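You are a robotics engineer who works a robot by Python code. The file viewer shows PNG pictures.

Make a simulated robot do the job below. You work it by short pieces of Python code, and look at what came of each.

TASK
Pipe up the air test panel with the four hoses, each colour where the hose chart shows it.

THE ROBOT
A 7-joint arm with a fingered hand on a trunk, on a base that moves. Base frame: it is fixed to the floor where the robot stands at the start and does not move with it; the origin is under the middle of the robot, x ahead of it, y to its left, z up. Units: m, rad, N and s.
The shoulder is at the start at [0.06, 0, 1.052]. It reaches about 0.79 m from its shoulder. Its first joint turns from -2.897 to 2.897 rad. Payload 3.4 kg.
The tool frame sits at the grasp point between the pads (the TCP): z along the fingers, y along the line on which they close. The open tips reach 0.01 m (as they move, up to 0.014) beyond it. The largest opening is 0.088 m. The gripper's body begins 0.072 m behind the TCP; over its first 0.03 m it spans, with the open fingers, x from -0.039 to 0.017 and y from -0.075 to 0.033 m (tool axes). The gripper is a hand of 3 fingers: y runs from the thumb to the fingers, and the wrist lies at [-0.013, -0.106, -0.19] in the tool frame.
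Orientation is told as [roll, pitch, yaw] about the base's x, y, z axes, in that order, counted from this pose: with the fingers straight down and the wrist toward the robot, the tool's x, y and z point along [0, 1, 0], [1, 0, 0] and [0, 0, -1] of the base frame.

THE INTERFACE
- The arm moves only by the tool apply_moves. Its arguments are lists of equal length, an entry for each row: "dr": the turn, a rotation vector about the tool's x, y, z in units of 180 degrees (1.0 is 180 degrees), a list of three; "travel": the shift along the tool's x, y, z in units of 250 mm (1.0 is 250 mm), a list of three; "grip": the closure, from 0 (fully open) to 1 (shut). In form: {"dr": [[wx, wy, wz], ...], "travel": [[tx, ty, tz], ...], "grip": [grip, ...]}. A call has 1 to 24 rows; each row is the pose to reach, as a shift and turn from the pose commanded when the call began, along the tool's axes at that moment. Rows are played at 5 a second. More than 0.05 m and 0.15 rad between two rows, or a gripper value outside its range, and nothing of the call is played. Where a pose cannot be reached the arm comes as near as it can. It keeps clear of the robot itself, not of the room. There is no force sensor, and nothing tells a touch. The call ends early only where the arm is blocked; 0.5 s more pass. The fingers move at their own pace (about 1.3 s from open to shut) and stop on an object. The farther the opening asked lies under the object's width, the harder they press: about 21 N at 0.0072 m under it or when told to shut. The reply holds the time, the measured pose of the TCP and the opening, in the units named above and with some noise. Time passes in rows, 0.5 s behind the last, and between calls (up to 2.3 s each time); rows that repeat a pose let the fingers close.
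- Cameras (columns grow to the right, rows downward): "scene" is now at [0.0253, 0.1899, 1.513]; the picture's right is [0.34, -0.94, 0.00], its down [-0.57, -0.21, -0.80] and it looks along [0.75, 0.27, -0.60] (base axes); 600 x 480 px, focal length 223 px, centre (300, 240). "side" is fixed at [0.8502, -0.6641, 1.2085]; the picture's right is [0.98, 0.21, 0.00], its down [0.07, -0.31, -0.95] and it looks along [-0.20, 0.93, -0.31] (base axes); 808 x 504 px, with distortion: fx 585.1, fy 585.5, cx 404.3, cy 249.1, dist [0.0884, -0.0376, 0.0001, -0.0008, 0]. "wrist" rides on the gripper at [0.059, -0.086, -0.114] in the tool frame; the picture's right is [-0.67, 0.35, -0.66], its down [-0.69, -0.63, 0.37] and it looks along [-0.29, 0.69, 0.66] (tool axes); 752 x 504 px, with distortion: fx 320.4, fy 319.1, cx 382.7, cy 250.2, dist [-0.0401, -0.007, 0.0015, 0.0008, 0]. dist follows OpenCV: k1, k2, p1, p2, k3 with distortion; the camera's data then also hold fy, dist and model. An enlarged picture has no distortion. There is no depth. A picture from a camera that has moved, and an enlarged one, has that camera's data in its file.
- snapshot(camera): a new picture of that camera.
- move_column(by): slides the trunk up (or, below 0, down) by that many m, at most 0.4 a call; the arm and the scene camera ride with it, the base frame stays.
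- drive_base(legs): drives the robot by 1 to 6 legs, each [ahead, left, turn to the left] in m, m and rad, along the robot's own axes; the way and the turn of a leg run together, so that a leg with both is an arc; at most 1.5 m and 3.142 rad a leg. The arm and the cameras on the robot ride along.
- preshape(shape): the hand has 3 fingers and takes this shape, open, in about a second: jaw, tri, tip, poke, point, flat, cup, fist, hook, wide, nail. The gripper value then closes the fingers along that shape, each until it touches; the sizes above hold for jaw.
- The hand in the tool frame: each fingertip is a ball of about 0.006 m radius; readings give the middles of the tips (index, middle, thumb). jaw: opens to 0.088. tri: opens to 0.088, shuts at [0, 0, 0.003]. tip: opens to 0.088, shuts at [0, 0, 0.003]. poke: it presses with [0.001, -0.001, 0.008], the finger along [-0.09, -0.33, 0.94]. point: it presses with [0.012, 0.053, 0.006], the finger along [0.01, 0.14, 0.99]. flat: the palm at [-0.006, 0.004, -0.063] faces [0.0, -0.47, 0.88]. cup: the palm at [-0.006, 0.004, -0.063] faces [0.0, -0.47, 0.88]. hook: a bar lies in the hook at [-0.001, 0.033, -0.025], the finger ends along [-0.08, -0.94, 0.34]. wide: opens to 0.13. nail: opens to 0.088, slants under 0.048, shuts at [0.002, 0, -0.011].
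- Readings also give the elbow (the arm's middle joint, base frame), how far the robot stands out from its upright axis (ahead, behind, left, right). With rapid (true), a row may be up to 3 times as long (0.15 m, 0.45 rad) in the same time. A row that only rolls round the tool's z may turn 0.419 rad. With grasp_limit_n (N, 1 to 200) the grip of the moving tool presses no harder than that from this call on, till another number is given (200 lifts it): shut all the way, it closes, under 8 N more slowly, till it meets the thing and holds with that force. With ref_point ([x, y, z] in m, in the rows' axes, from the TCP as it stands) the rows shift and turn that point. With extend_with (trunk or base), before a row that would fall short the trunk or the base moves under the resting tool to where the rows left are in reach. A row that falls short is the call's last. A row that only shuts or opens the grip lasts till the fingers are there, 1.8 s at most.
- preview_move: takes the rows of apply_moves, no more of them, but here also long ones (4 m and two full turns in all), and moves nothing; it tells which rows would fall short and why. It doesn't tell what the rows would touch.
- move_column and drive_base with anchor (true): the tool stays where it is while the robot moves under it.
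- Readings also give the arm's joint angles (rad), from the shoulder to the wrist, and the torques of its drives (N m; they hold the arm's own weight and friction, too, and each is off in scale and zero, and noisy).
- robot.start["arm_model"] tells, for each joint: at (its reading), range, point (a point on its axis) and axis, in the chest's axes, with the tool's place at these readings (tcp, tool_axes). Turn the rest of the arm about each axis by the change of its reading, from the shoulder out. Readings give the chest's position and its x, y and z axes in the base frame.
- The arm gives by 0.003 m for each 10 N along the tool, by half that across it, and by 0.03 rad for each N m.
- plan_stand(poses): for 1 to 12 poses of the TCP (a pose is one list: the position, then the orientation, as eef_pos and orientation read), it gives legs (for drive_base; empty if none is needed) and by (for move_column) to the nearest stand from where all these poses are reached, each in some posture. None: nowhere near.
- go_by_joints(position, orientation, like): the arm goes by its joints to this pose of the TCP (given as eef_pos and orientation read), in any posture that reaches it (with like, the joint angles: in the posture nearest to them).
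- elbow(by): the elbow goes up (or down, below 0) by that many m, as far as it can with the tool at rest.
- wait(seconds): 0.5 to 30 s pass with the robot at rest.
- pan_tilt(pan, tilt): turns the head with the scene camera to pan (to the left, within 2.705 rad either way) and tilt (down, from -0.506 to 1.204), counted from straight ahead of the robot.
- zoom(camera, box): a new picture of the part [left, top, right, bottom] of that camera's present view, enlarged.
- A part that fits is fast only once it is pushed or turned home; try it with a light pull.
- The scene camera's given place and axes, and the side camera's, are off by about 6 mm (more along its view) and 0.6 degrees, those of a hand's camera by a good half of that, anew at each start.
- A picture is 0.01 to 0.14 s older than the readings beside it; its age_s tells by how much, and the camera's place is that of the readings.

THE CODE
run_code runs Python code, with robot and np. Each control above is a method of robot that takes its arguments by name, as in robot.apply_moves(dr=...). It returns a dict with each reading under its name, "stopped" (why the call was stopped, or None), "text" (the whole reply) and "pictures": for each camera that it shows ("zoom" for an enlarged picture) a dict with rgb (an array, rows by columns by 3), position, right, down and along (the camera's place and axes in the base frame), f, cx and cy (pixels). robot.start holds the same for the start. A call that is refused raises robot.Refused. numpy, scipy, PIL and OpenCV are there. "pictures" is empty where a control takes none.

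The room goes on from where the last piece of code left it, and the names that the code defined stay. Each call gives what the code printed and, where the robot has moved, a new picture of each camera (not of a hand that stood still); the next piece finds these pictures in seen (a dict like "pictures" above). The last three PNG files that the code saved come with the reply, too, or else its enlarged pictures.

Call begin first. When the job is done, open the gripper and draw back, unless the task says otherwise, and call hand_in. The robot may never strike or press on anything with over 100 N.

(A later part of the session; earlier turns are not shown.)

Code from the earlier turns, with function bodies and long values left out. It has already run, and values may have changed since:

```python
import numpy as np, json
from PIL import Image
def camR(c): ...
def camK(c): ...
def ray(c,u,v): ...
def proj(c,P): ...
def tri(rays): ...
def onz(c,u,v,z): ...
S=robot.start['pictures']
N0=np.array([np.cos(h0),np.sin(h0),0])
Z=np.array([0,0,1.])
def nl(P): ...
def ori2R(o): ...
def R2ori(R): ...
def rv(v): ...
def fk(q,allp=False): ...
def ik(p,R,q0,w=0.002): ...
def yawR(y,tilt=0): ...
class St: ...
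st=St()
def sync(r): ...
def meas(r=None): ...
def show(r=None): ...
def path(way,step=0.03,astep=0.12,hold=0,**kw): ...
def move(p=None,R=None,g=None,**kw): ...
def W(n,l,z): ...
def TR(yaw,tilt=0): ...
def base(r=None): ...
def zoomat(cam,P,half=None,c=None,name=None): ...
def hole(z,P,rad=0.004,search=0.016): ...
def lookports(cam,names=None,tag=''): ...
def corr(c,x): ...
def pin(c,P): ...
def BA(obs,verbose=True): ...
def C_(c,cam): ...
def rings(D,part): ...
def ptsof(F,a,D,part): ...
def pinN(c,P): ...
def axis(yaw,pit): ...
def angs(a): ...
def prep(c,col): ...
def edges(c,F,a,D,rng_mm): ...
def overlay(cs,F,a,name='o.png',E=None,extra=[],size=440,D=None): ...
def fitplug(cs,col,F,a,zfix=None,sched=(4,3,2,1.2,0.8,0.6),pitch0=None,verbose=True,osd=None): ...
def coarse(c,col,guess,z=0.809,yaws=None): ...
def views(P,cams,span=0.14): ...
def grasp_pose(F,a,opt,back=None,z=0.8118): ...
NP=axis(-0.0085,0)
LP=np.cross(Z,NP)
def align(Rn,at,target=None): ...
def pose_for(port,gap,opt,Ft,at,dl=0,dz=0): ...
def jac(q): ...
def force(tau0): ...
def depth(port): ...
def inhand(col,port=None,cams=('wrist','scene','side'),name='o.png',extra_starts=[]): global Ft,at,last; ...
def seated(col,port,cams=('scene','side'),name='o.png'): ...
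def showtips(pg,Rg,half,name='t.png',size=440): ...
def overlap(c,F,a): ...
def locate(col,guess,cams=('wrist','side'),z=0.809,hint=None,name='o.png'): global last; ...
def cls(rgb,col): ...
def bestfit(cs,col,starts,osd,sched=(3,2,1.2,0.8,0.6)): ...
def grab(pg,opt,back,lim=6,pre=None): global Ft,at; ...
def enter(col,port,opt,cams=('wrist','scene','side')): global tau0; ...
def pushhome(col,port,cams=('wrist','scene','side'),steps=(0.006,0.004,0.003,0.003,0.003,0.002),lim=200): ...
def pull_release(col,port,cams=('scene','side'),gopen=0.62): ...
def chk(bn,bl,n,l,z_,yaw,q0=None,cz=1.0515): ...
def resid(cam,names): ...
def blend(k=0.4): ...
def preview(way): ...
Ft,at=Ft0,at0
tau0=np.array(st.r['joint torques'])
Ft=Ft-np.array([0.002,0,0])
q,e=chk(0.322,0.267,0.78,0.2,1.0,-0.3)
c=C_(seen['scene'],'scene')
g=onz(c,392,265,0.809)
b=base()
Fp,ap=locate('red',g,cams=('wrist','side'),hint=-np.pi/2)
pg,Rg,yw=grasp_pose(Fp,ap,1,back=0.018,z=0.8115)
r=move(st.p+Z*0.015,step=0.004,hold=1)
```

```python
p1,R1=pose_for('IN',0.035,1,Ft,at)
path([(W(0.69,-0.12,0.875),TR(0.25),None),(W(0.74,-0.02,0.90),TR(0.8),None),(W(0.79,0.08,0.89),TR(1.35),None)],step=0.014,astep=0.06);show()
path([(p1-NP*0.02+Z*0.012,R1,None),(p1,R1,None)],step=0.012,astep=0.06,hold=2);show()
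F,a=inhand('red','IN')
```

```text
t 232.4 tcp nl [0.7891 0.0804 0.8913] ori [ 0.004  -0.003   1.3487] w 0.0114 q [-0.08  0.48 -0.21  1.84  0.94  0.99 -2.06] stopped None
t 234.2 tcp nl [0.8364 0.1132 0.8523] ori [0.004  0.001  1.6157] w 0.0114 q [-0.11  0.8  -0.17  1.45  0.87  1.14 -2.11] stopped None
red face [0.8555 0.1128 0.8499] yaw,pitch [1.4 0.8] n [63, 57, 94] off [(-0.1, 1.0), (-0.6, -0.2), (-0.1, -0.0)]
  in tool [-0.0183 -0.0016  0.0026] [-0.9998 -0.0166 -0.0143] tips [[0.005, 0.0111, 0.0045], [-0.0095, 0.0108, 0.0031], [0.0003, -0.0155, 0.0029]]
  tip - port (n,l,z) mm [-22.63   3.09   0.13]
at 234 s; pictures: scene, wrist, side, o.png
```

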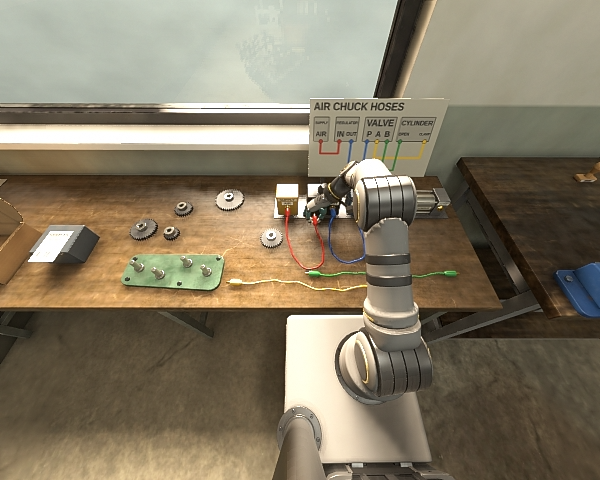

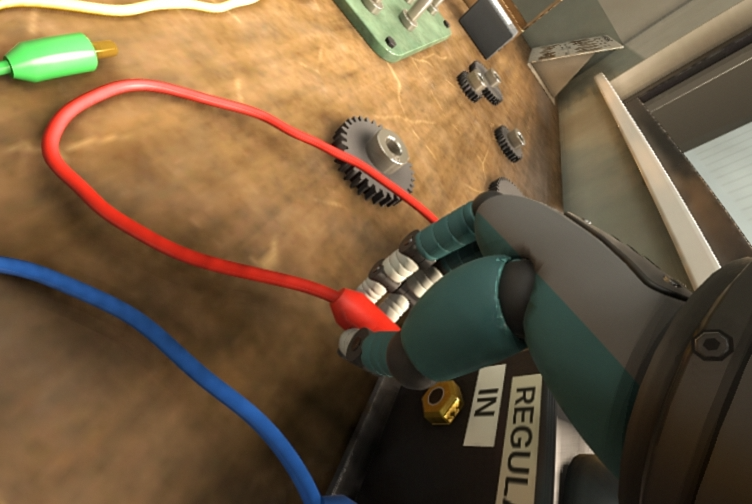

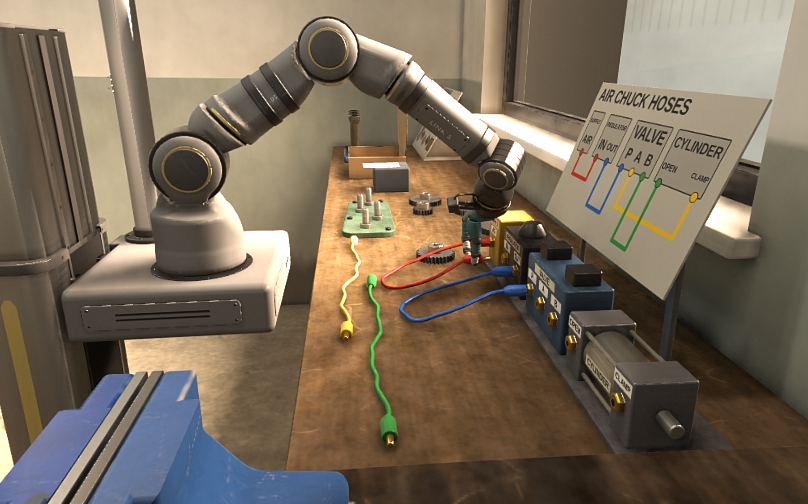

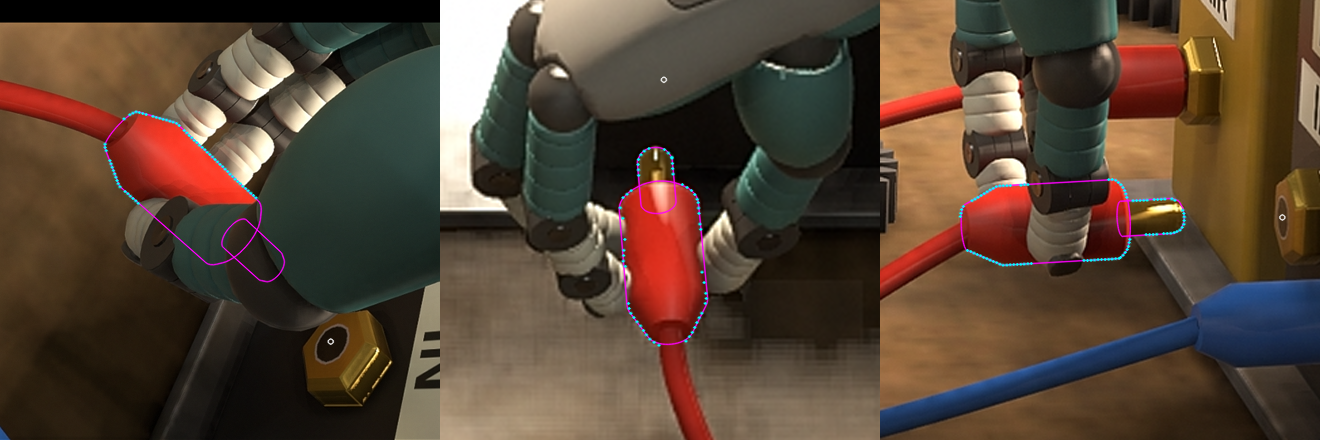

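```python
def pushhome(col,port,cams=('wrist','scene','side'),steps=(0.004,0.005,0.004,0.003,0.002,0.002,0.002,0.002),lims=(14,17,200),fmax=25):
    fo=np.zeros(3)
    for i,s in enumerate(steps):
        dz=-np.clip(np.sign(fo[2])*max(0,abs(fo[2])-1.5)*0.0004,-0.0015,0.0015);dl=-np.clip(np.sign(fo[1])*max(0,abs(fo[1])-1.5)*0.0002,-0.0007,0.0007)
        if i<len(lims): move(g=1.0,grasp_limit_n=lims[i])
        move(st.p+NP*s+Z*dz+LP*dl,step=0.002,hold=1);fo=force(tau0);print('force',fo)
        F,a=inhand(col,port,cams,name='abc'[min(i//2,2)]+'.png')
        if depth(port)>0.0133 or np.linalg.norm(fo)>fmax or st.r['gripper_width']<0.003: break
enter('red','IN',1)
assert 0.001<depth('IN')<0.005
pushhome('red','IN')
```

```text
red face [0.8729 0.1109 0.8499] yaw,pitch [-0.6  0.6] n [63, 52, 78] off [(-0.3, 0.7), (-0.6, -0.0), (-0.0, -0.0)]
  in tool [-0.0176 -0.0007  0.0026] [-0.9995 -0.0179 -0.0241] tips [[0.005, 0.0111, 0.0045], [-0.0095, 0.0108, 0.0031], [0.0003, -0.0155, 0.0029]]
  tip - port (n,l,z) mm [-5.25  0.89  0.14]
red face [0.8739 0.1112 0.8492] yaw,pitch [-0.8  0.1] n [66, 53, 80] off [(0.4, 0.2), (0.2, 0.0), (-0.1, 0.0)]
  in tool [-0.0179  0.0005  0.0034] [-0.9994 -0.0227 -0.0254] tips [[0.005, 0.0111, 0.0045], [-0.0095, 0.0108, 0.0031], [0.0003, -0.0155, 0.0029]]
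  tip - port (n,l,z) mm [-4.22  1.13 -0.73]
red face [0.8739 0.1087 0.8497] yaw,pitch [-0.6  0. ] n [63, 57, 82] off [(-0.6, 0.6), (-0.8, -0.0), (0.0, -0.1)]
  in tool [-0.0182 -0.0008  0.0036] [-0.9994 -0.0249 -0.0255] tips [[0.005, 0.0111, 0.0045], [-0.0095, 0.0108, 0.0031], [0.0003, -0.0155, 0.0029]]
  tip - port (n,l,z) mm [-4.22 -1.34 -0.22]
force [ 1.9  0.4 -1.2]
red face [0.8807 0.1098 0.8502] yaw,pitch [-0.4 -0.7] n [63, 49, 79] off [(-0.3, 1.1), (-0.4, -0.0), (-0.1, -0.1)]
  in tool [-0.0177 -0.0009  0.0034] [-0.9997 -0.0206 -0.0125] tips [[0.0051, 0.0096, 0.0039], [-0.0097, 0.0115, 0.0027], [0.0003, -0.0155, 0.0029]]
  tip - port (n,l,z) mm [ 2.54 -0.11  0.04]
force [ 4.4 -1.   1. ]
red face [0.8832 0.11   0.8504] yaw,pitch [-1.6 -1.7] n [67, 42, 75] off [(-0.3, 2.1), (-0.7, 0.1), (-0.2, -0.2)]
  in tool [-0.0162 -0.0007  0.0032] [-0.9991 -0.0416  0.0041] tips [[0.0043, 0.0098, 0.0026], [-0.0091, 0.0096, 0.0032], [0.0009, -0.0137, 0.0019]]
  tip - port (n,l,z) mm [ 5.07 -0.23  0.02]
force [ 8.7  0.3 -1. ]
red face [0.8868 0.111  0.8501] yaw,pitch [-1.5 -1.6] n [66, 44, 64] off [(1.5, 0.7), (0.3, 0.2), (-0.2, 0.1)]
  in tool [-0.0149  0.0004  0.0035] [-0.9992 -0.0409  0.0032] tips [[0.0043, 0.0098, 0.0026], [-0.0091, 0.0096, 0.0032], [-0.0001, -0.0129, 0.0015]]
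  tip - port (n,l,z) mm [ 8.7   0.87 -0.22]
force [11.8  1.1 -0.6]
red face [0.8877 0.1105 0.8499] yaw,pitch [-1.4  0.2] n [66, 41, 67] off [(1.5, 0.8), (0.3, 0.1), (-0.2, 0.1)]
  in tool [-0.0118 -0.0001  0.0038] [-0.9989 -0.038  -0.0284] tips [[0.008, 0.0091, 0.0029], [-0.0099, 0.0086, 0.0033], [0.0016, -0.0132, 0.0021]]
  tip - port (n,l,z) mm [9.58 0.36 0.03]
force [14.8  0.1 -0.4]
red face [0.8884 0.1098 0.8503] yaw,pitch [-2.7 -0.7] n [63, 41, 76] off [(-0.2, 1.5), (-0.8, 0.1), (-0.1, -0.1)]
  in tool [-0.0094 -0.0007  0.0034] [-0.998  -0.0621 -0.0135] tips [[0.0037, 0.0098, 0.0031], [-0.0087, 0.009, 0.0032], [0.0037, -0.0137, 0.0021]]
  tip - port (n,l,z) mm [10.24 -0.61  0.24]
force [16.9 -0.1 -0.9]
red face [0.8886 0.1103 0.8501] yaw,pitch [-3.3 -0.3] n [66, 41, 69] off [(0.1, 0.6), (-0.2, 0.1), (-0.1, -0.0)]
  in tool [-0.0076 -0.0001  0.0037] [-0.9972 -0.0721 -0.0198] tips [[0.0008, 0.0088, 0.0034], [-0.0087, 0.009, 0.0032], [0.0025, -0.0141, 0.0019]]
  tip - port (n,l,z) mm [10.43 -0.24  0.11]
force [17.1 -0.4  0.3]
red face [0.8902 0.1106 0.8501] yaw,pitch [-3.3 -0.6] n [66, 42, 67] off [(1.0, 1.0), (-0.0, 0.2), (-0.2, 0.0)]
  in tool [-0.0073  0.0001  0.0037] [-0.9974 -0.071  -0.0141] tips [[0.0008, 0.0088, 0.0034], [-0.0087, 0.009, 0.0032], [0.0052, -0.0133, 0.0023]]
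  tip - port (n,l,z) mm [12.09  0.02  0.01]
force [20.2  0.   0.6]
red face [0.8904 0.1104 0.8501] yaw,pitch [-3.7 -0.8] n [67, 45, 63] off [(0.8, 1.5), (-0.2, 0.2), (-0.2, -0.1)]
  in tool [-0.0055  0.      0.0037] [-0.9968 -0.0787 -0.0116] tips [[0.0008, 0.0088, 0.0034], [-0.0087, 0.009, 0.0032], [0.0061, -0.0133, 0.0019]]
  tip - port (n,l,z) mm [12.28 -0.23 -0.01]
force [21.5  0.2  1.1]
red face [0.8906 0.1107 0.8499] yaw,pitch [-4.1 -0.9] n [66, 49, 63] off [(0.2, 0.7), (0.2, 0.0), (-0.1, -0.1)]
  in tool [-0.0037  0.0004  0.004 ] [-0.9964 -0.0849 -0.009 ] tips [[0.0008, 0.0088, 0.0034], [-0.0087, 0.009, 0.0032], [0.007, -0.0138, 0.0017]]
  tip - port (n,l,z) mm [12.45 -0.03 -0.21]
at 247 s; pictures: scene, wrist, side, a.png, b.png, c.png
```

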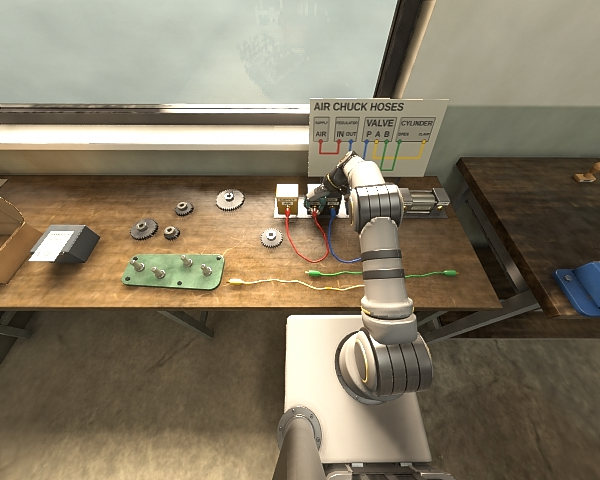

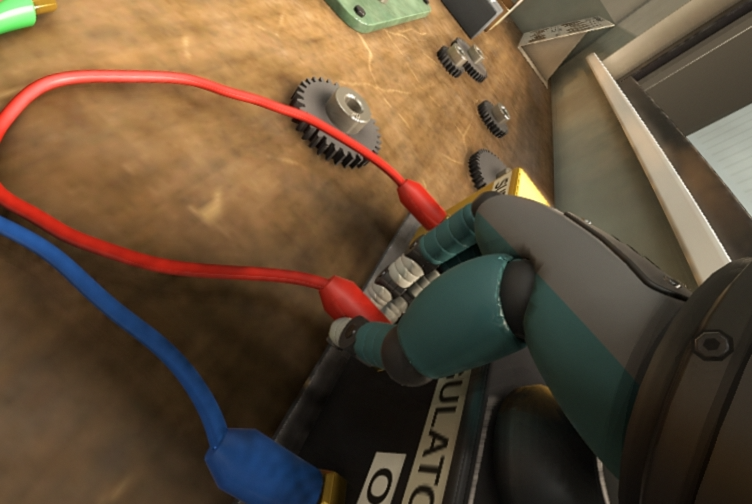

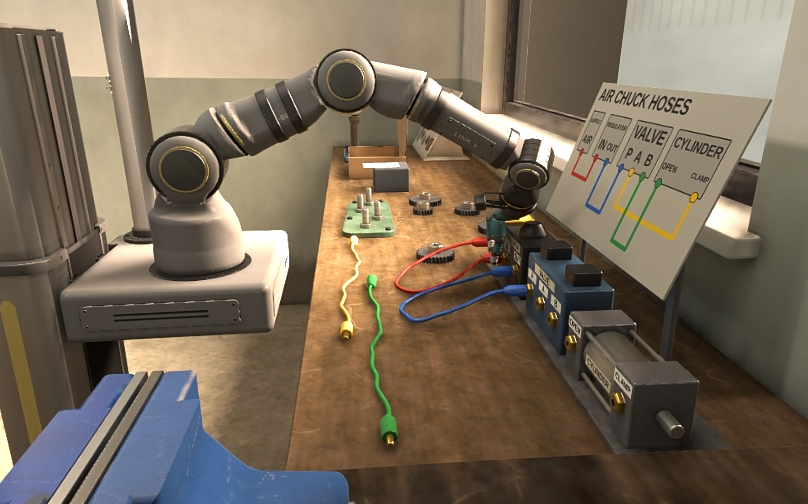

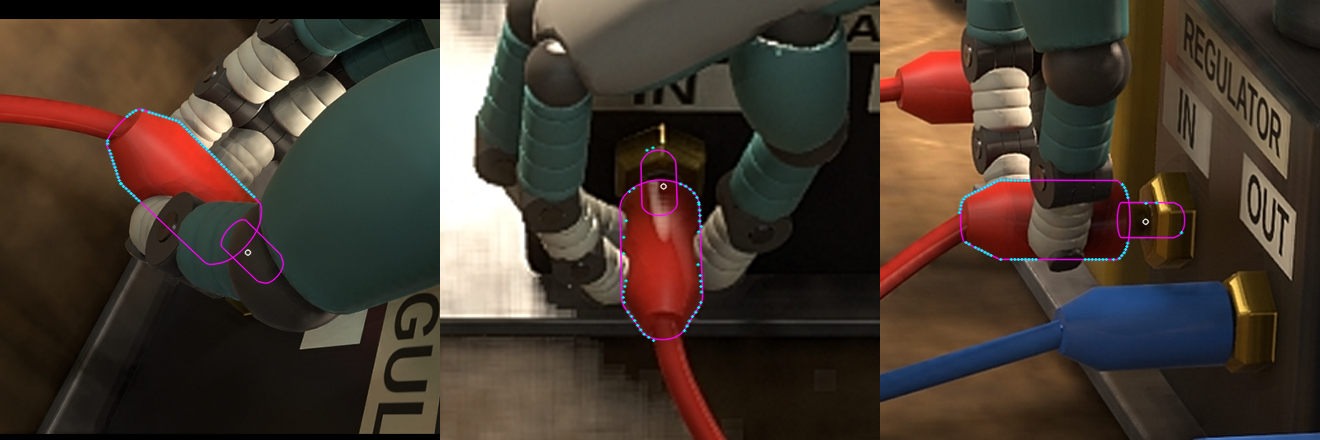

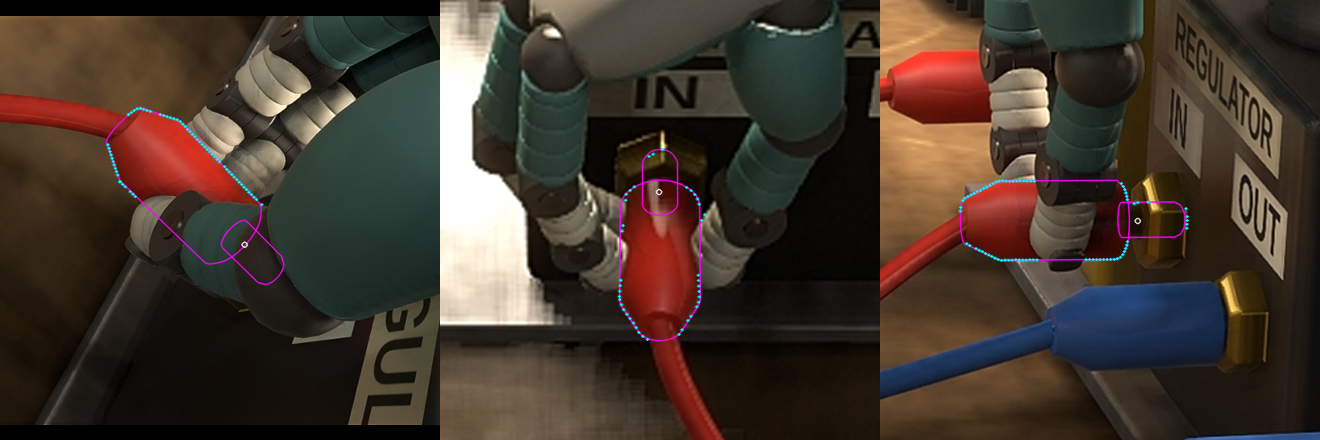

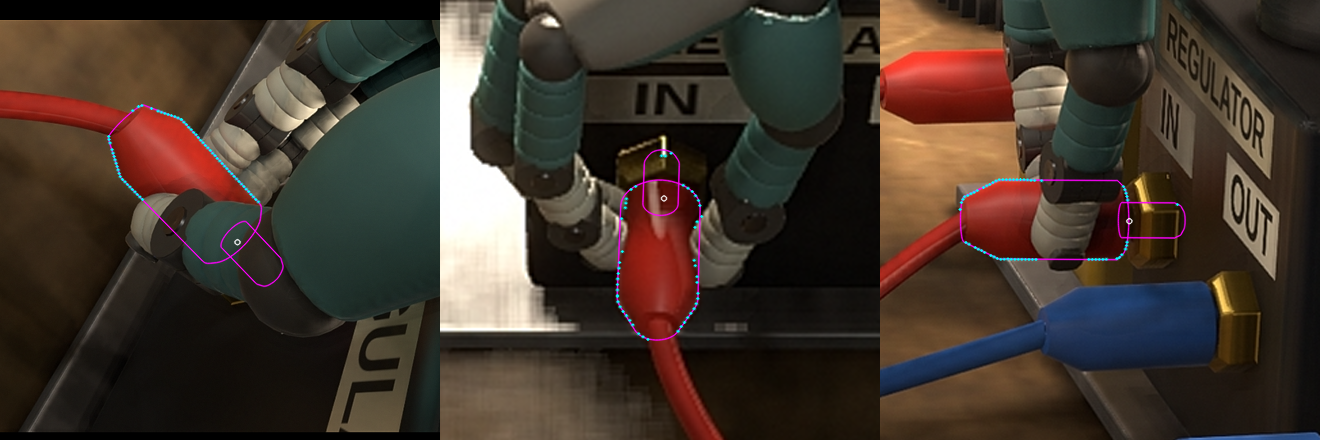

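```python
for i,d in enumerate([-LP*0.001,-LP*0.001,-LP*0.0007+NP*0.001,NP*0.001]):
    move(st.p+d,step=0.002,hold=1);fo=force(tau0);print('force',fo)
    F,a=inhand('red','IN',name='abc'[min(i,2)]+'.png')
    if depth('IN')>0.0135 or np.linalg.norm(fo)>26: break
```

```text
force [20.8 -1.1  1.2]
red face [0.8906 0.1105 0.8501] yaw,pitch [-4.3 -0.6] n [72, 44, 63] off [(0.1, 0.6), (0.0, 0.1), (-0.1, -0.1)]
  in tool [-0.0037  0.0012  0.0038] [-0.9958 -0.0899 -0.015 ] tips [[0.0008, 0.0088, 0.0034], [-0.0087, 0.009, 0.0032], [0.007, -0.0138, 0.0017]]
  tip - port (n,l,z) mm [12.45 -0.31  0.01]
force [18.2 -3.2  2.2]
red face [0.8919 0.1101 0.8503] yaw,pitch [-4.6 -0.5] n [67, 43, 64] off [(0.1, 1.1), (-0.3, 0.0), (-0.1, -0.0)]
  in tool [-0.005   0.0017  0.0036] [-0.9954 -0.094  -0.016 ] tips [[0.0008, 0.0088, 0.0034], [-0.0087, 0.009, 0.0032], [0.0073, -0.0125, 0.0019]]
  tip - port (n,l,z) mm [13.77 -0.75  0.19]
at 248 s; pictures: scene, wrist, side, a.png, b.png
```

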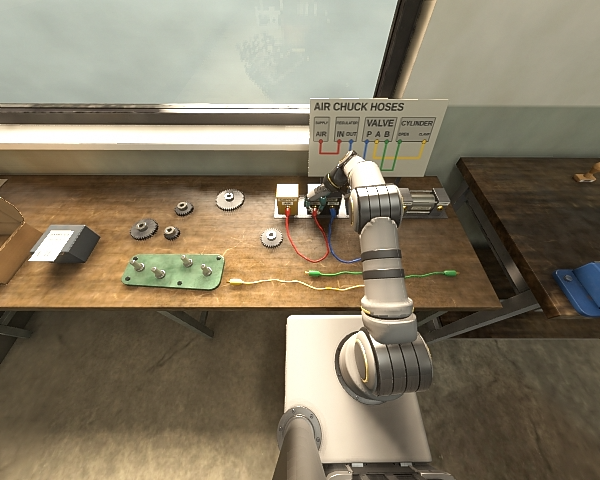

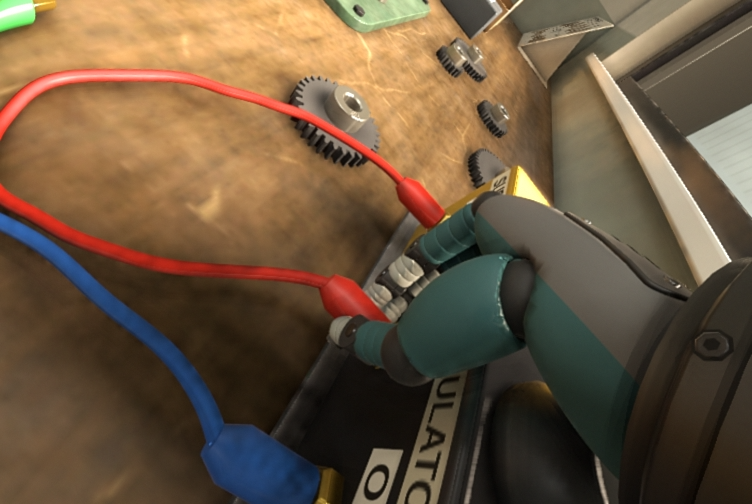

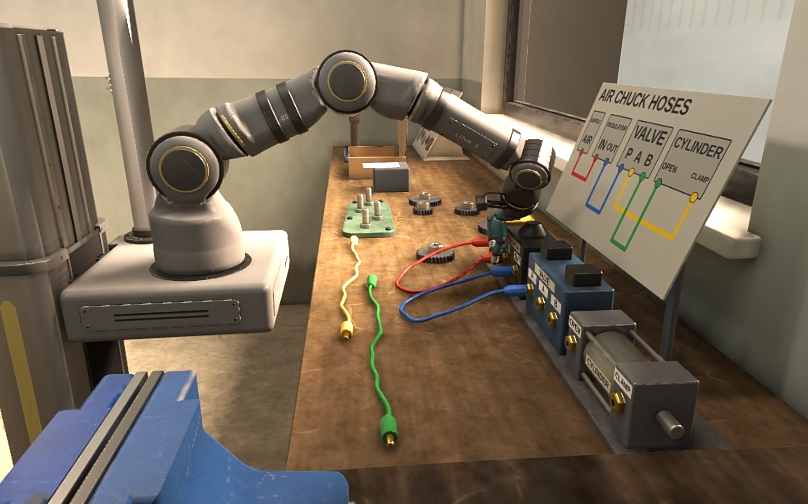

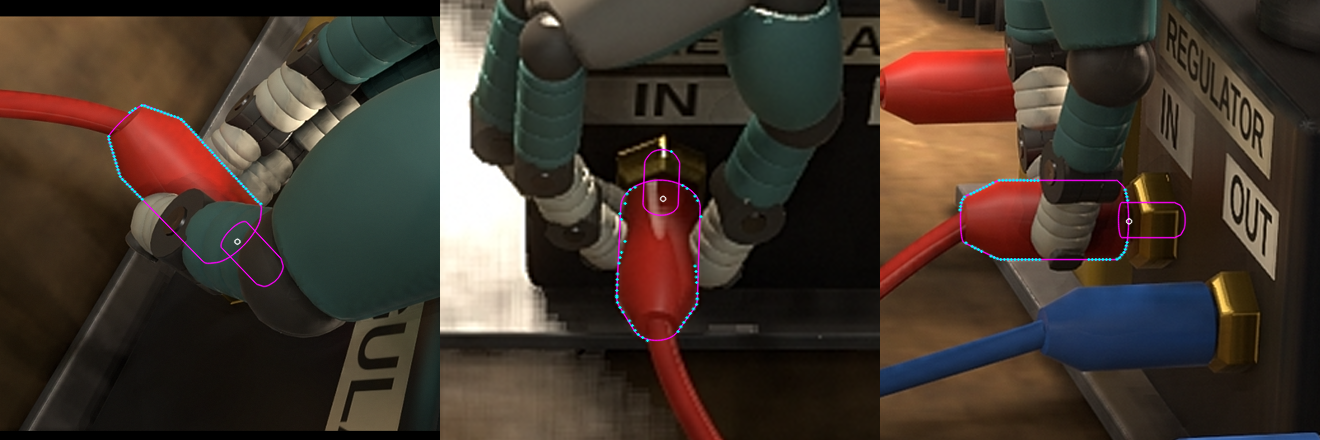

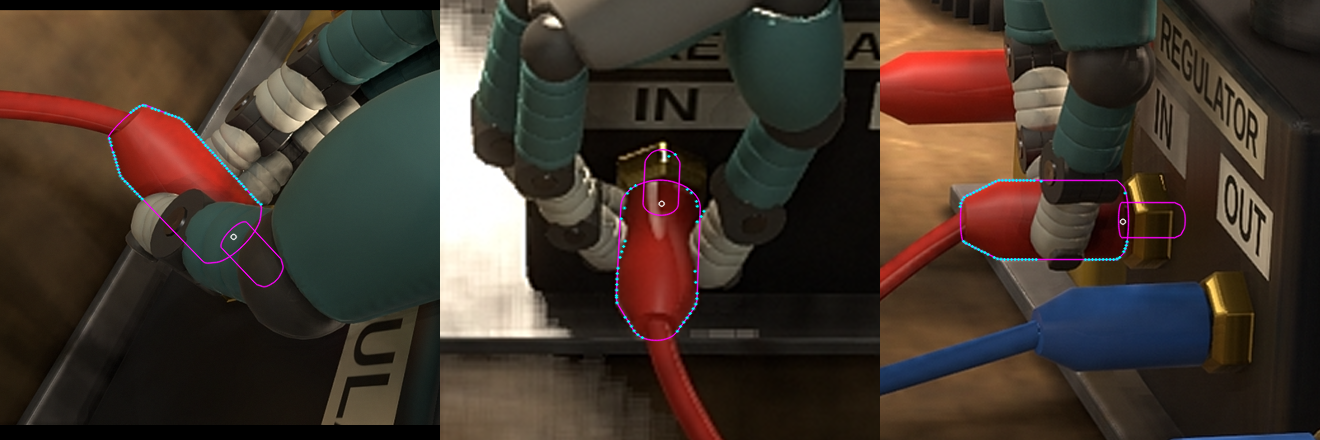

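```python
def pull_release(col,port,cams=('scene','side'),gopen=0.64,fpull=7):
    tot=0
    for s in (0.008,0.003,0.002,0.002,0.002,0.002,0.002):
        move(st.p-NP*s,step=0.002,hold=1);tot+=s;fo=force(tau0);print('pull',round(tot,3),fo)
        if fo[0]<-fpull: break
    seated(col,port,cams,name='a.png')
    move(st.p+NP*0.003,step=0.002)
    r=move(g=gopen,hold=1)
    move(st.p+Z*0.03-NP*0.008,step=0.01)
    move(st.p+Z*0.06-NP*0.04,step=0.02)
    seated(col,port,cams,name='b.png')
move(st.p+LP*0.001)
pull_release('red','IN')
```

```text
pull 0.008 [ 2.7 -2.2  2.1]
pull 0.011 [-1.5 -2.5  1.2]
pull 0.013 [-6.4 -2.9  2.6]
pull 0.015 [-10.1  -1.8   1. ]
red face [0.8918 0.1101 0.8503] yaw,pitch [-1.6 -1.1] n [47, 55] off [(0.1, -0.0), (-0.0, -0.0)]
   IN face - port mm [-0.28  0.22  0.31]
red face [0.8917 0.1102 0.85  ] yaw,pitch [-0.6 -0.9] n [51, 99] off [(0.1, -0.0), (0.0, 0.0)]
   IN face - port mm [-0.43  0.35  0.11]
at 257 s; pictures: scene, wrist, side, a.png, b.png
```

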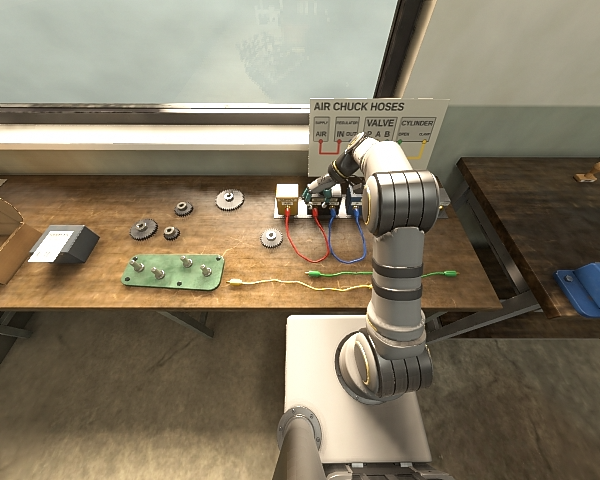

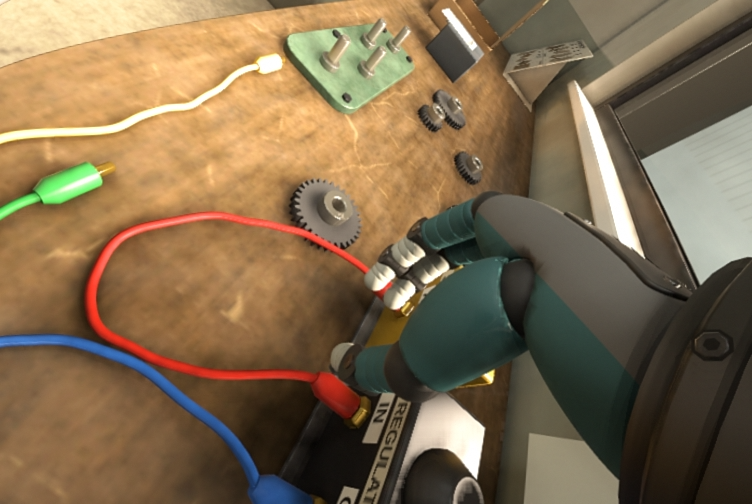

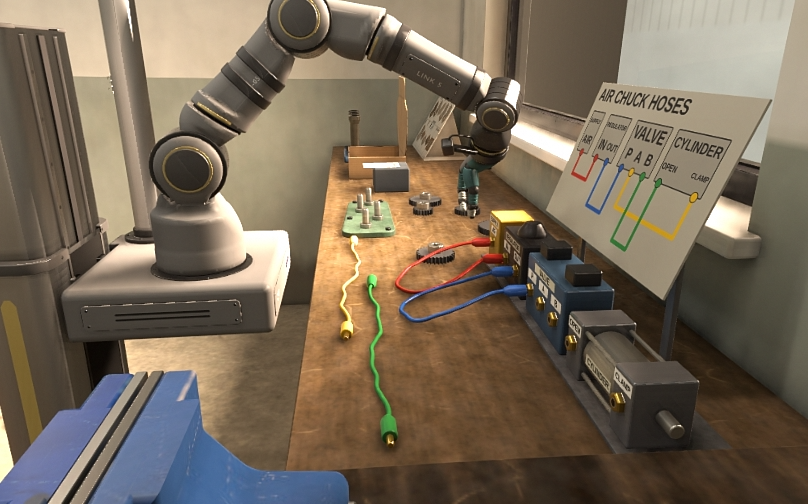

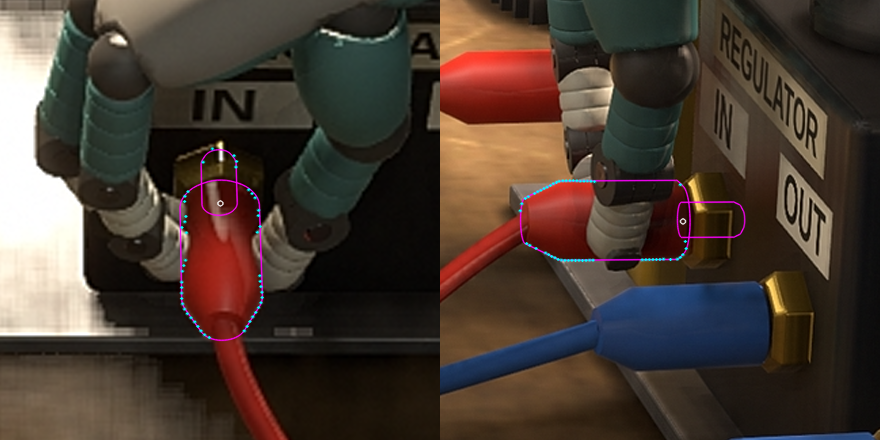

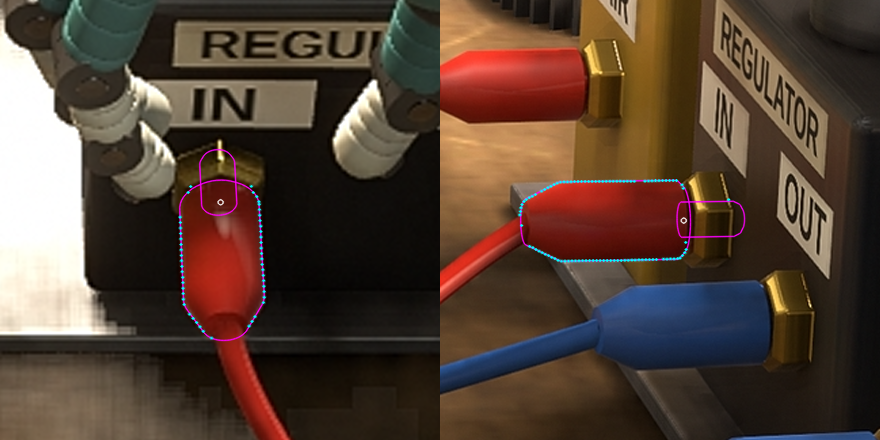

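```python
move(W(0.76,0.16,1.0),TR(0.4));show();blend()
z1=C_(robot.zoom(camera='scene',box=[370,280,520,400])['pictures']['zoom'],'scene');Image.fromarray(z1['rgb']).save('a.png')
z2=C_(robot.zoom(camera='scene',box=[400,140,600,350])['pictures']['zoom'],'scene');Image.fromarray(z2['rgb']).save('b.png')
z3=C_(robot.zoom(camera='scene',box=[300,90,460,218])['pictures']['zoom'],'scene');Image.fromarray(z3['rgb']).save('c.png')
```

```text
t 259.3 tcp nl [0.7599 0.1622 0.9992] ori [ 0.001  -0.001   0.4017] w 0.0323 q [-0.46 -0.08 -0.14  2.16  0.1   0.41 -0.17] stopped None
at 259 s; pictures: scene, wrist, side, a.png, b.png, c.png
```

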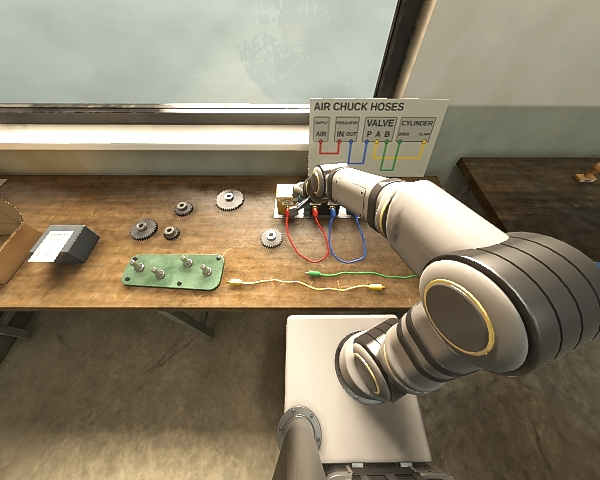

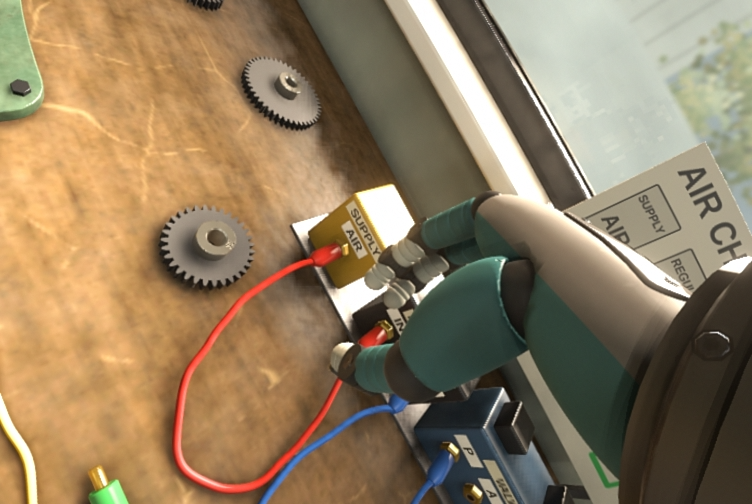

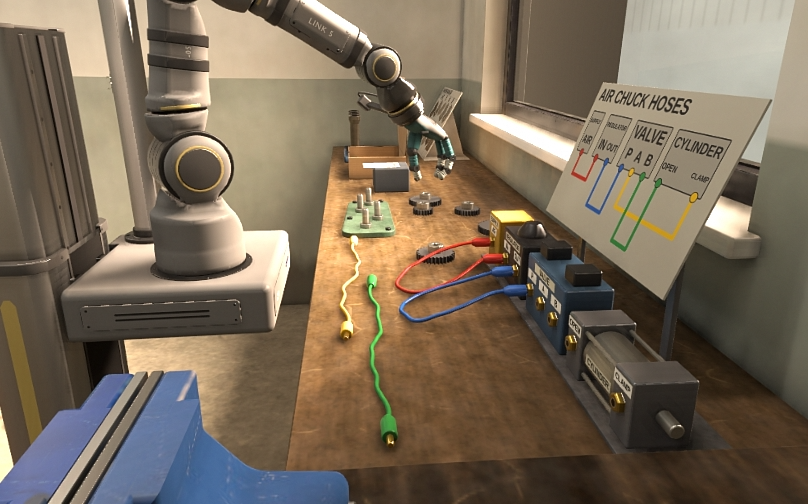

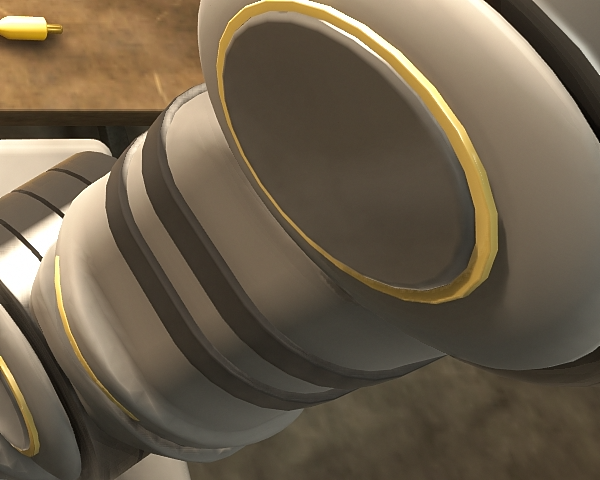

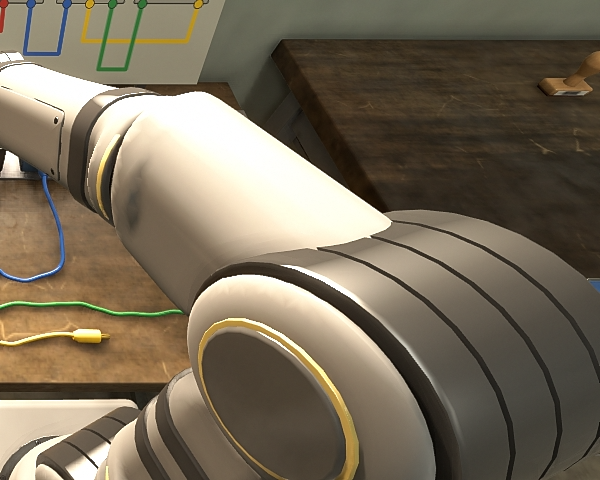

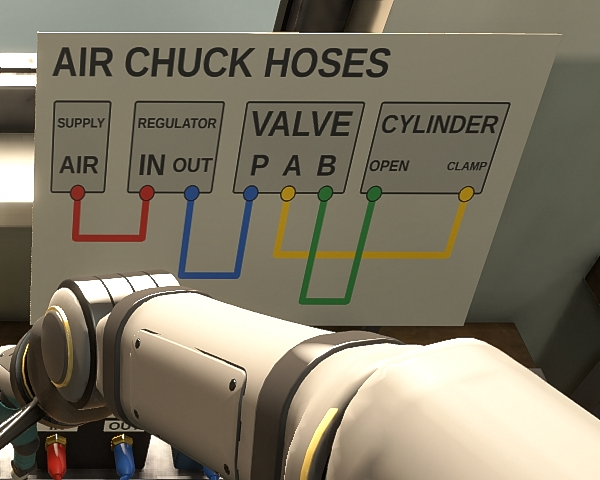

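```python
cA=C_(S['scene'],'scene')
cB=C_(dict(position=np.array([-0.0053,0.1759,1.4705]),right=np.array([0.2963,-0.9551,0.0006]),down=np.array([-0.89,-0.2763,-0.3628]),along=np.array([0.3467,0.1069,-0.9319]),f=223.4,cx=300.,cy=240.),'scene')
cN=C_(seen['scene'],'scene');cS=C_(S['side'],'side')
P,e=tri([ray(cA,433,219),ray(cB,456,51),ray(cN,461.5,157.5)]);print('neighbour back-left',nl(P),e)
for zz in (0.88,0.90,0.92,0.95): print(zz,nl(onz(cS,400,469,zz)),nl(onz(cS,800,438,zz)),nl(onz(cB,501,178,zz)),nl(onz(cA,521,336,zz)),nl(onz(cB,456,51,zz)))
Image.fromarray(S['scene']['rgb'][320:430,380:520]).resize((980,770),Image.LANCZOS).save('a.png')
for uv in [(411,392),(415,392),(432,410)]: print('footA',nl(onz(cA,*uv,0.0)))
for uv in [(377,247),(381,247),(402,251)]: print('footB',nl(onz(cB,*uv,0.0)))
P,e=tri([ray(z3,464,325),ray(cS,665,299)]);print('chart BR',nl(P),e)
P,e=tri([ray(z3,562,35),ray(cS,771,99)]);print('chart TR',nl(P),e)
```

```text
neighbour back-left [ 1.1329 -0.5103  0.8976] [0.0002830164803457822, 0.0004079322127994836, 0.00024660665776307205]
0.88 [ 0.6448 -0.4843  0.88  ] [ 1.0046 -0.4724  0.88  ] [ 0.4976 -0.4906  0.88  ] [ 0.4775 -0.4882  0.88  ] [ 1.1652 -0.5306  0.88  ]
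0.9 [ 0.6424 -0.5092  0.9   ] [ 0.9805 -0.498   0.9   ] [ 0.4826 -0.4683  0.9   ] [ 0.4653 -0.4674  0.9   ] [ 1.1276 -0.5069  0.9   ]
0.92 [ 0.6401 -0.534   0.92  ] [ 0.9563 -0.5236  0.92  ] [ 0.4677 -0.4459  0.92  ] [ 0.453  -0.4466  0.92  ] [ 1.09   -0.4832  0.92  ]
0.95 [ 0.6365 -0.5713  0.95  ] [ 0.92   -0.5619  0.95  ] [ 0.4452 -0.4124  0.95  ] [ 0.4346 -0.4154  0.95  ] [ 1.0336 -0.4476  0.95  ]
footA [ 0.636 -0.475  0.   ]
footA [ 0.6366 -0.4988  0.    ]
footA [ 0.5495 -0.5602  0.    ]
footB [ 0.5832 -0.3896  0.    ]
footB [ 0.5828 -0.4177  0.    ]
footB [ 0.551 -0.56   0.   ]
chart BR [ 0.9755 -0.2854  0.9342] [0.0010467274118006575, 0.0010467274118007579]
chart TR [ 1.0566 -0.2844  1.1592] [0.0009219897344066887, 0.0009219897344067886]
at 259 s; pictures: a.png
```

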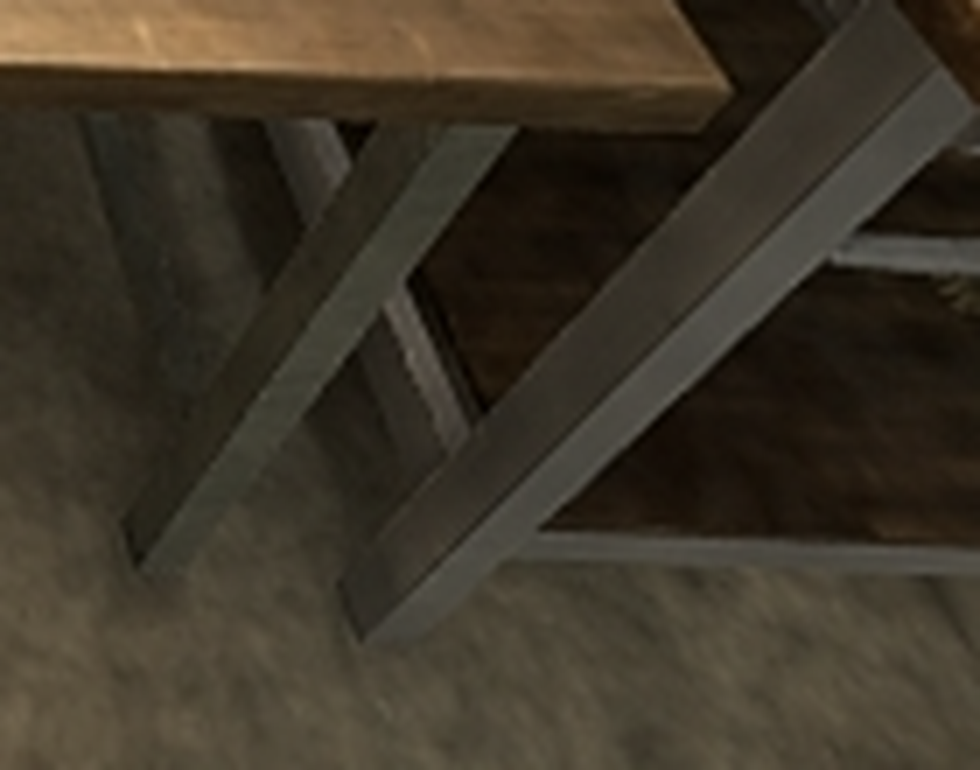

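```python
print(chk(0.305,-0.16,0.647,-0.327,0.811,0),chk(0.305,-0.16,0.885,-0.226,0.853,np.pi/2))
b=base()
r=robot.drive_base(legs=[[0.305-b[0],0,0],[0,-0.16-b[1],0]]); sync(r); print(base()); show()
g=W(0.648,-0.328,0.809)
move(g+Z*0.14+N0*0.06,TR(0));blend();show()
move(g+Z*0.06+N0*0.015,TR(0),0.62);st.r=robot.wait(seconds=0.5);show();blend()
Fp,ap=locate('green',g,cams=('wrist','side'),hint=-np.pi/2)
pg,Rg,yw=grasp_pose(Fp,ap,1,back=0.018,z=0.8113);print(nl(pg),yw)
showtips(pg,Rg,0.022)
```

```text
(array([ 0.21,  0.41, -0.58,  2.47,  1.91,  0.66, -2.5 ]), 0.0) (array([ 0.44,  1.22,  0.35,  0.72,  0.29,  1.43, -1.92]), 0.0)
[ 0.3016 -0.1617  0.0027]
t 261.2 tcp nl [ 0.7394 -0.01    1.0003] ori [0.001  0.     0.4047] w 0.0323 q [-0.46 -0.08 -0.14  2.16  0.11  0.41 -0.18] stopped None
t 264.2 tcp nl [ 0.7102 -0.331   0.9498] ori [ 0.003   0.     -0.0003] w 0.0323 q [-0.32  0.07 -1.    2.22  0.96  0.55 -1.41] stopped None
t 266.3 tcp nl [ 0.6638 -0.3285  0.8676] ori [-0.003  -0.001   0.0007] w 0.0337 q [-0.17  0.26 -0.94  2.43  1.58  0.6  -2.1 ] stopped None
green face [ 0.6462 -0.3435  0.8095] yaw,pitch [-90.4  -0.1] n [128, 97] off [(0.0, -0.3), (0.6, 1.0)]
[ 0.6463 -0.3255  0.8113] -0.006340436321282894
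at 266 s; pictures: scene, wrist, side, o.png, t.png
```

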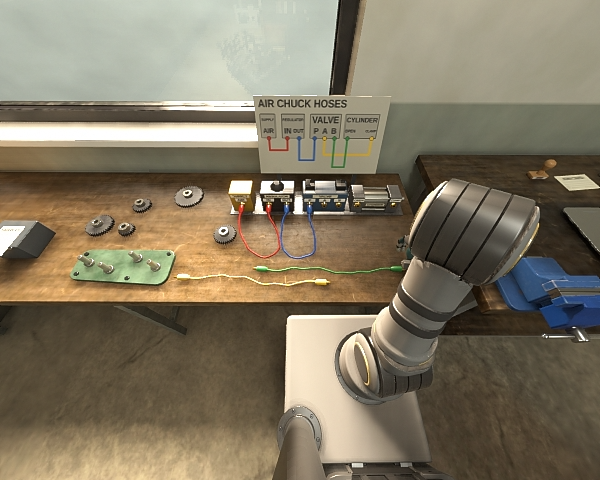

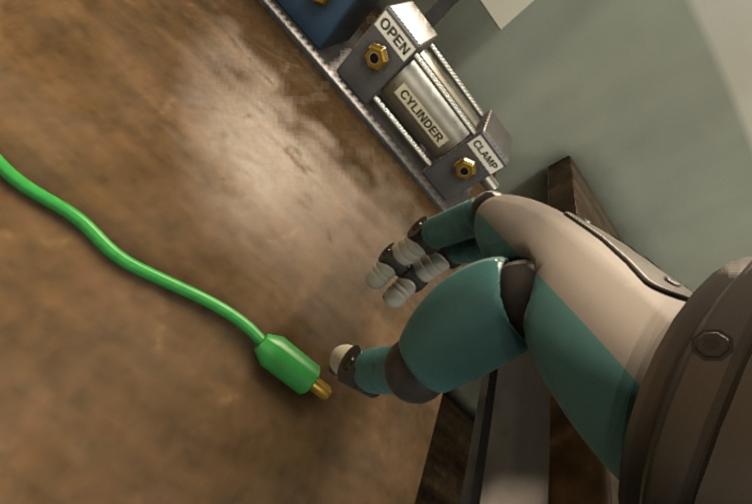

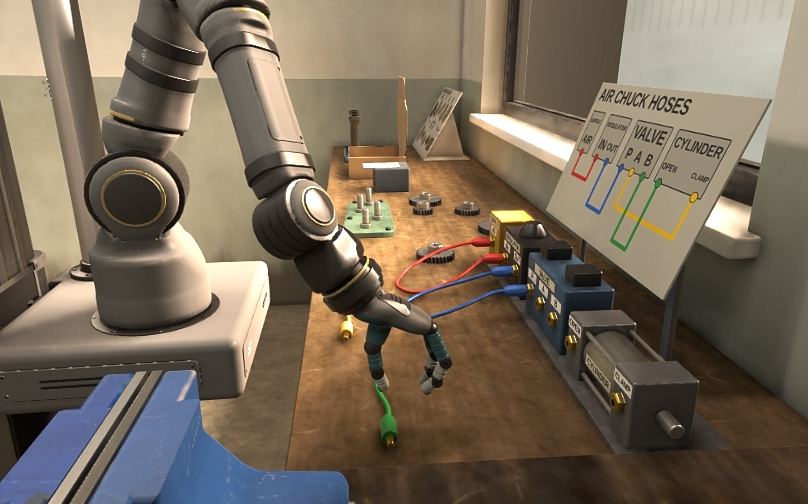

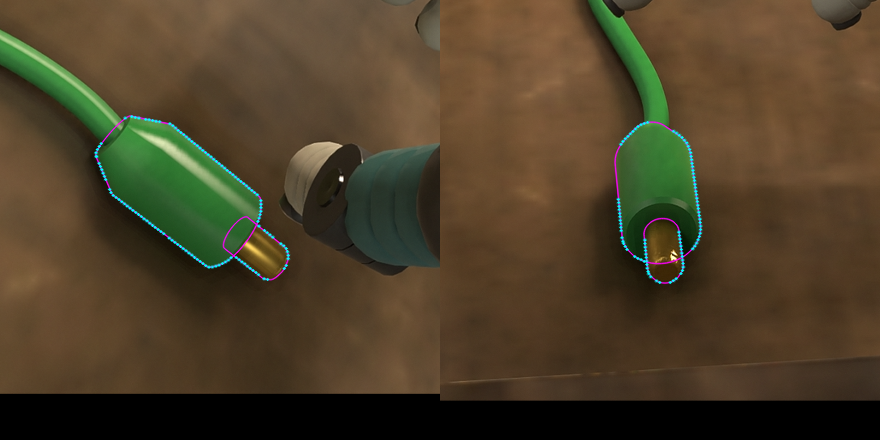

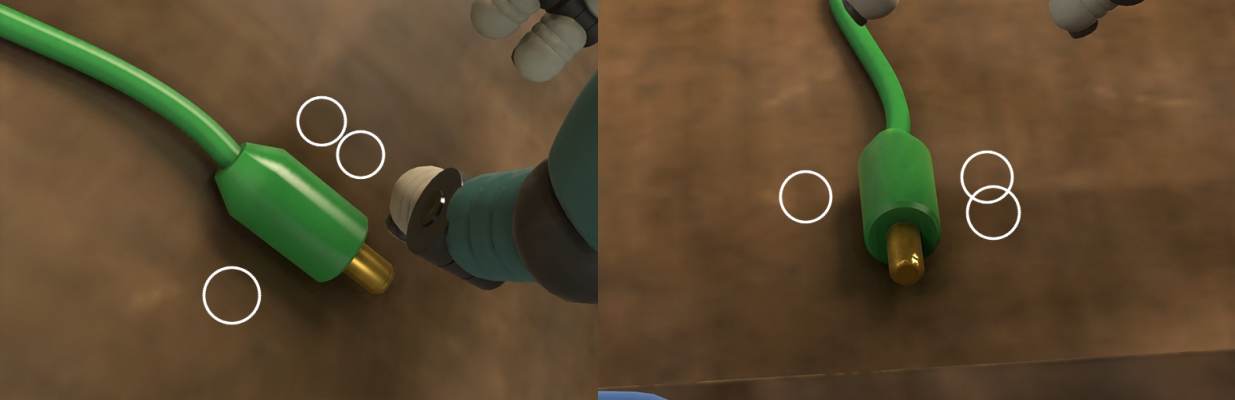

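```python
move(pg+Z*0.022,Rg,step=0.015,hold=1);show();blend()
grab(pg,1,0.018)
r=move(st.p+Z*0.015,step=0.004,hold=1); show()
F,a=inhand('green',cams=('wrist','side'),name='a.png')
assert st.r['gripper_width']>0.006 and abs(Ft[2]-0.0025)<0.004
p1,R1=pose_for('OPEN',0.035,1,Ft,at)
path([(W(0.73,-0.315,0.855),TR(0.55),None),(W(0.80,-0.265,0.86),TR(1.25),None),(p1-NP*0.012+Z*0.004,R1,None),(p1,R1,None)],step=0.012,astep=0.06,hold=2);show()
F,a=inhand('green','OPEN')
```

```text
t 267.5 tcp nl [ 0.6465 -0.3252  0.8341] ori [ 0.003   0.001  -0.0093] w 0.0337 q [-0.08  0.39 -0.88  2.48  1.8   0.7  -2.33] stopped None
t 268.9 tcp nl [ 0.6461 -0.3252  0.8108] ori [ 0.005   0.001  -0.0093] w 0.0337 q [-0.04  0.52 -0.82  2.46  1.94  0.77 -2.42] stopped None
0.0117 [[0.0049, 0.0121, 0.003], [-0.0096, 0.0108, 0.0041], [0.0012, -0.0138, 0.0028]]
t 272.5 tcp nl [ 0.6458 -0.327   0.8267] ori [ 0.003   0.001  -0.0093] w 0.0122 q [-0.06  0.44 -0.86  2.47  1.85  0.73 -2.36] stopped None
green face [ 0.6445 -0.3448  0.8237] yaw,pitch [-94.9  -0.7] n [60, 85] off [(-0.1, -0.2), (0.1, 0.0)]
  in tool [-0.0193 -0.0017  0.0026] [-0.9969 -0.0779  0.0116] tips [[0.0033, 0.0113, 0.0031], [-0.0096, 0.0108, 0.0041], [0.0012, -0.0138, 0.0028]]
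t 279.8 tcp nl [ 0.8353 -0.2244  0.8518] ori [-0.012   0.006   1.6377] w 0.0111 q [ 0.02  1.05 -0.56  1.13  1.04  1.53 -2.37] stopped None
green face [ 0.8555 -0.2247  0.8512] yaw,pitch [-0.4  0.8] n [64, 50, 83] off [(-0.1, -0.9), (0.0, 0.1), (0.1, 0.0)]
  in tool [-0.0207 -0.0011  0.0014] [-0.9971 -0.0755 -0.0022] tips [[0.0046, 0.0122, 0.0021], [-0.0096, 0.0107, 0.0056], [-0.0001, -0.0133, 0.003]]
  tip - port (n,l,z) mm [-19.73   0.76   1.43]
at 280 s; pictures: scene, wrist, side, a.png, o.png
```

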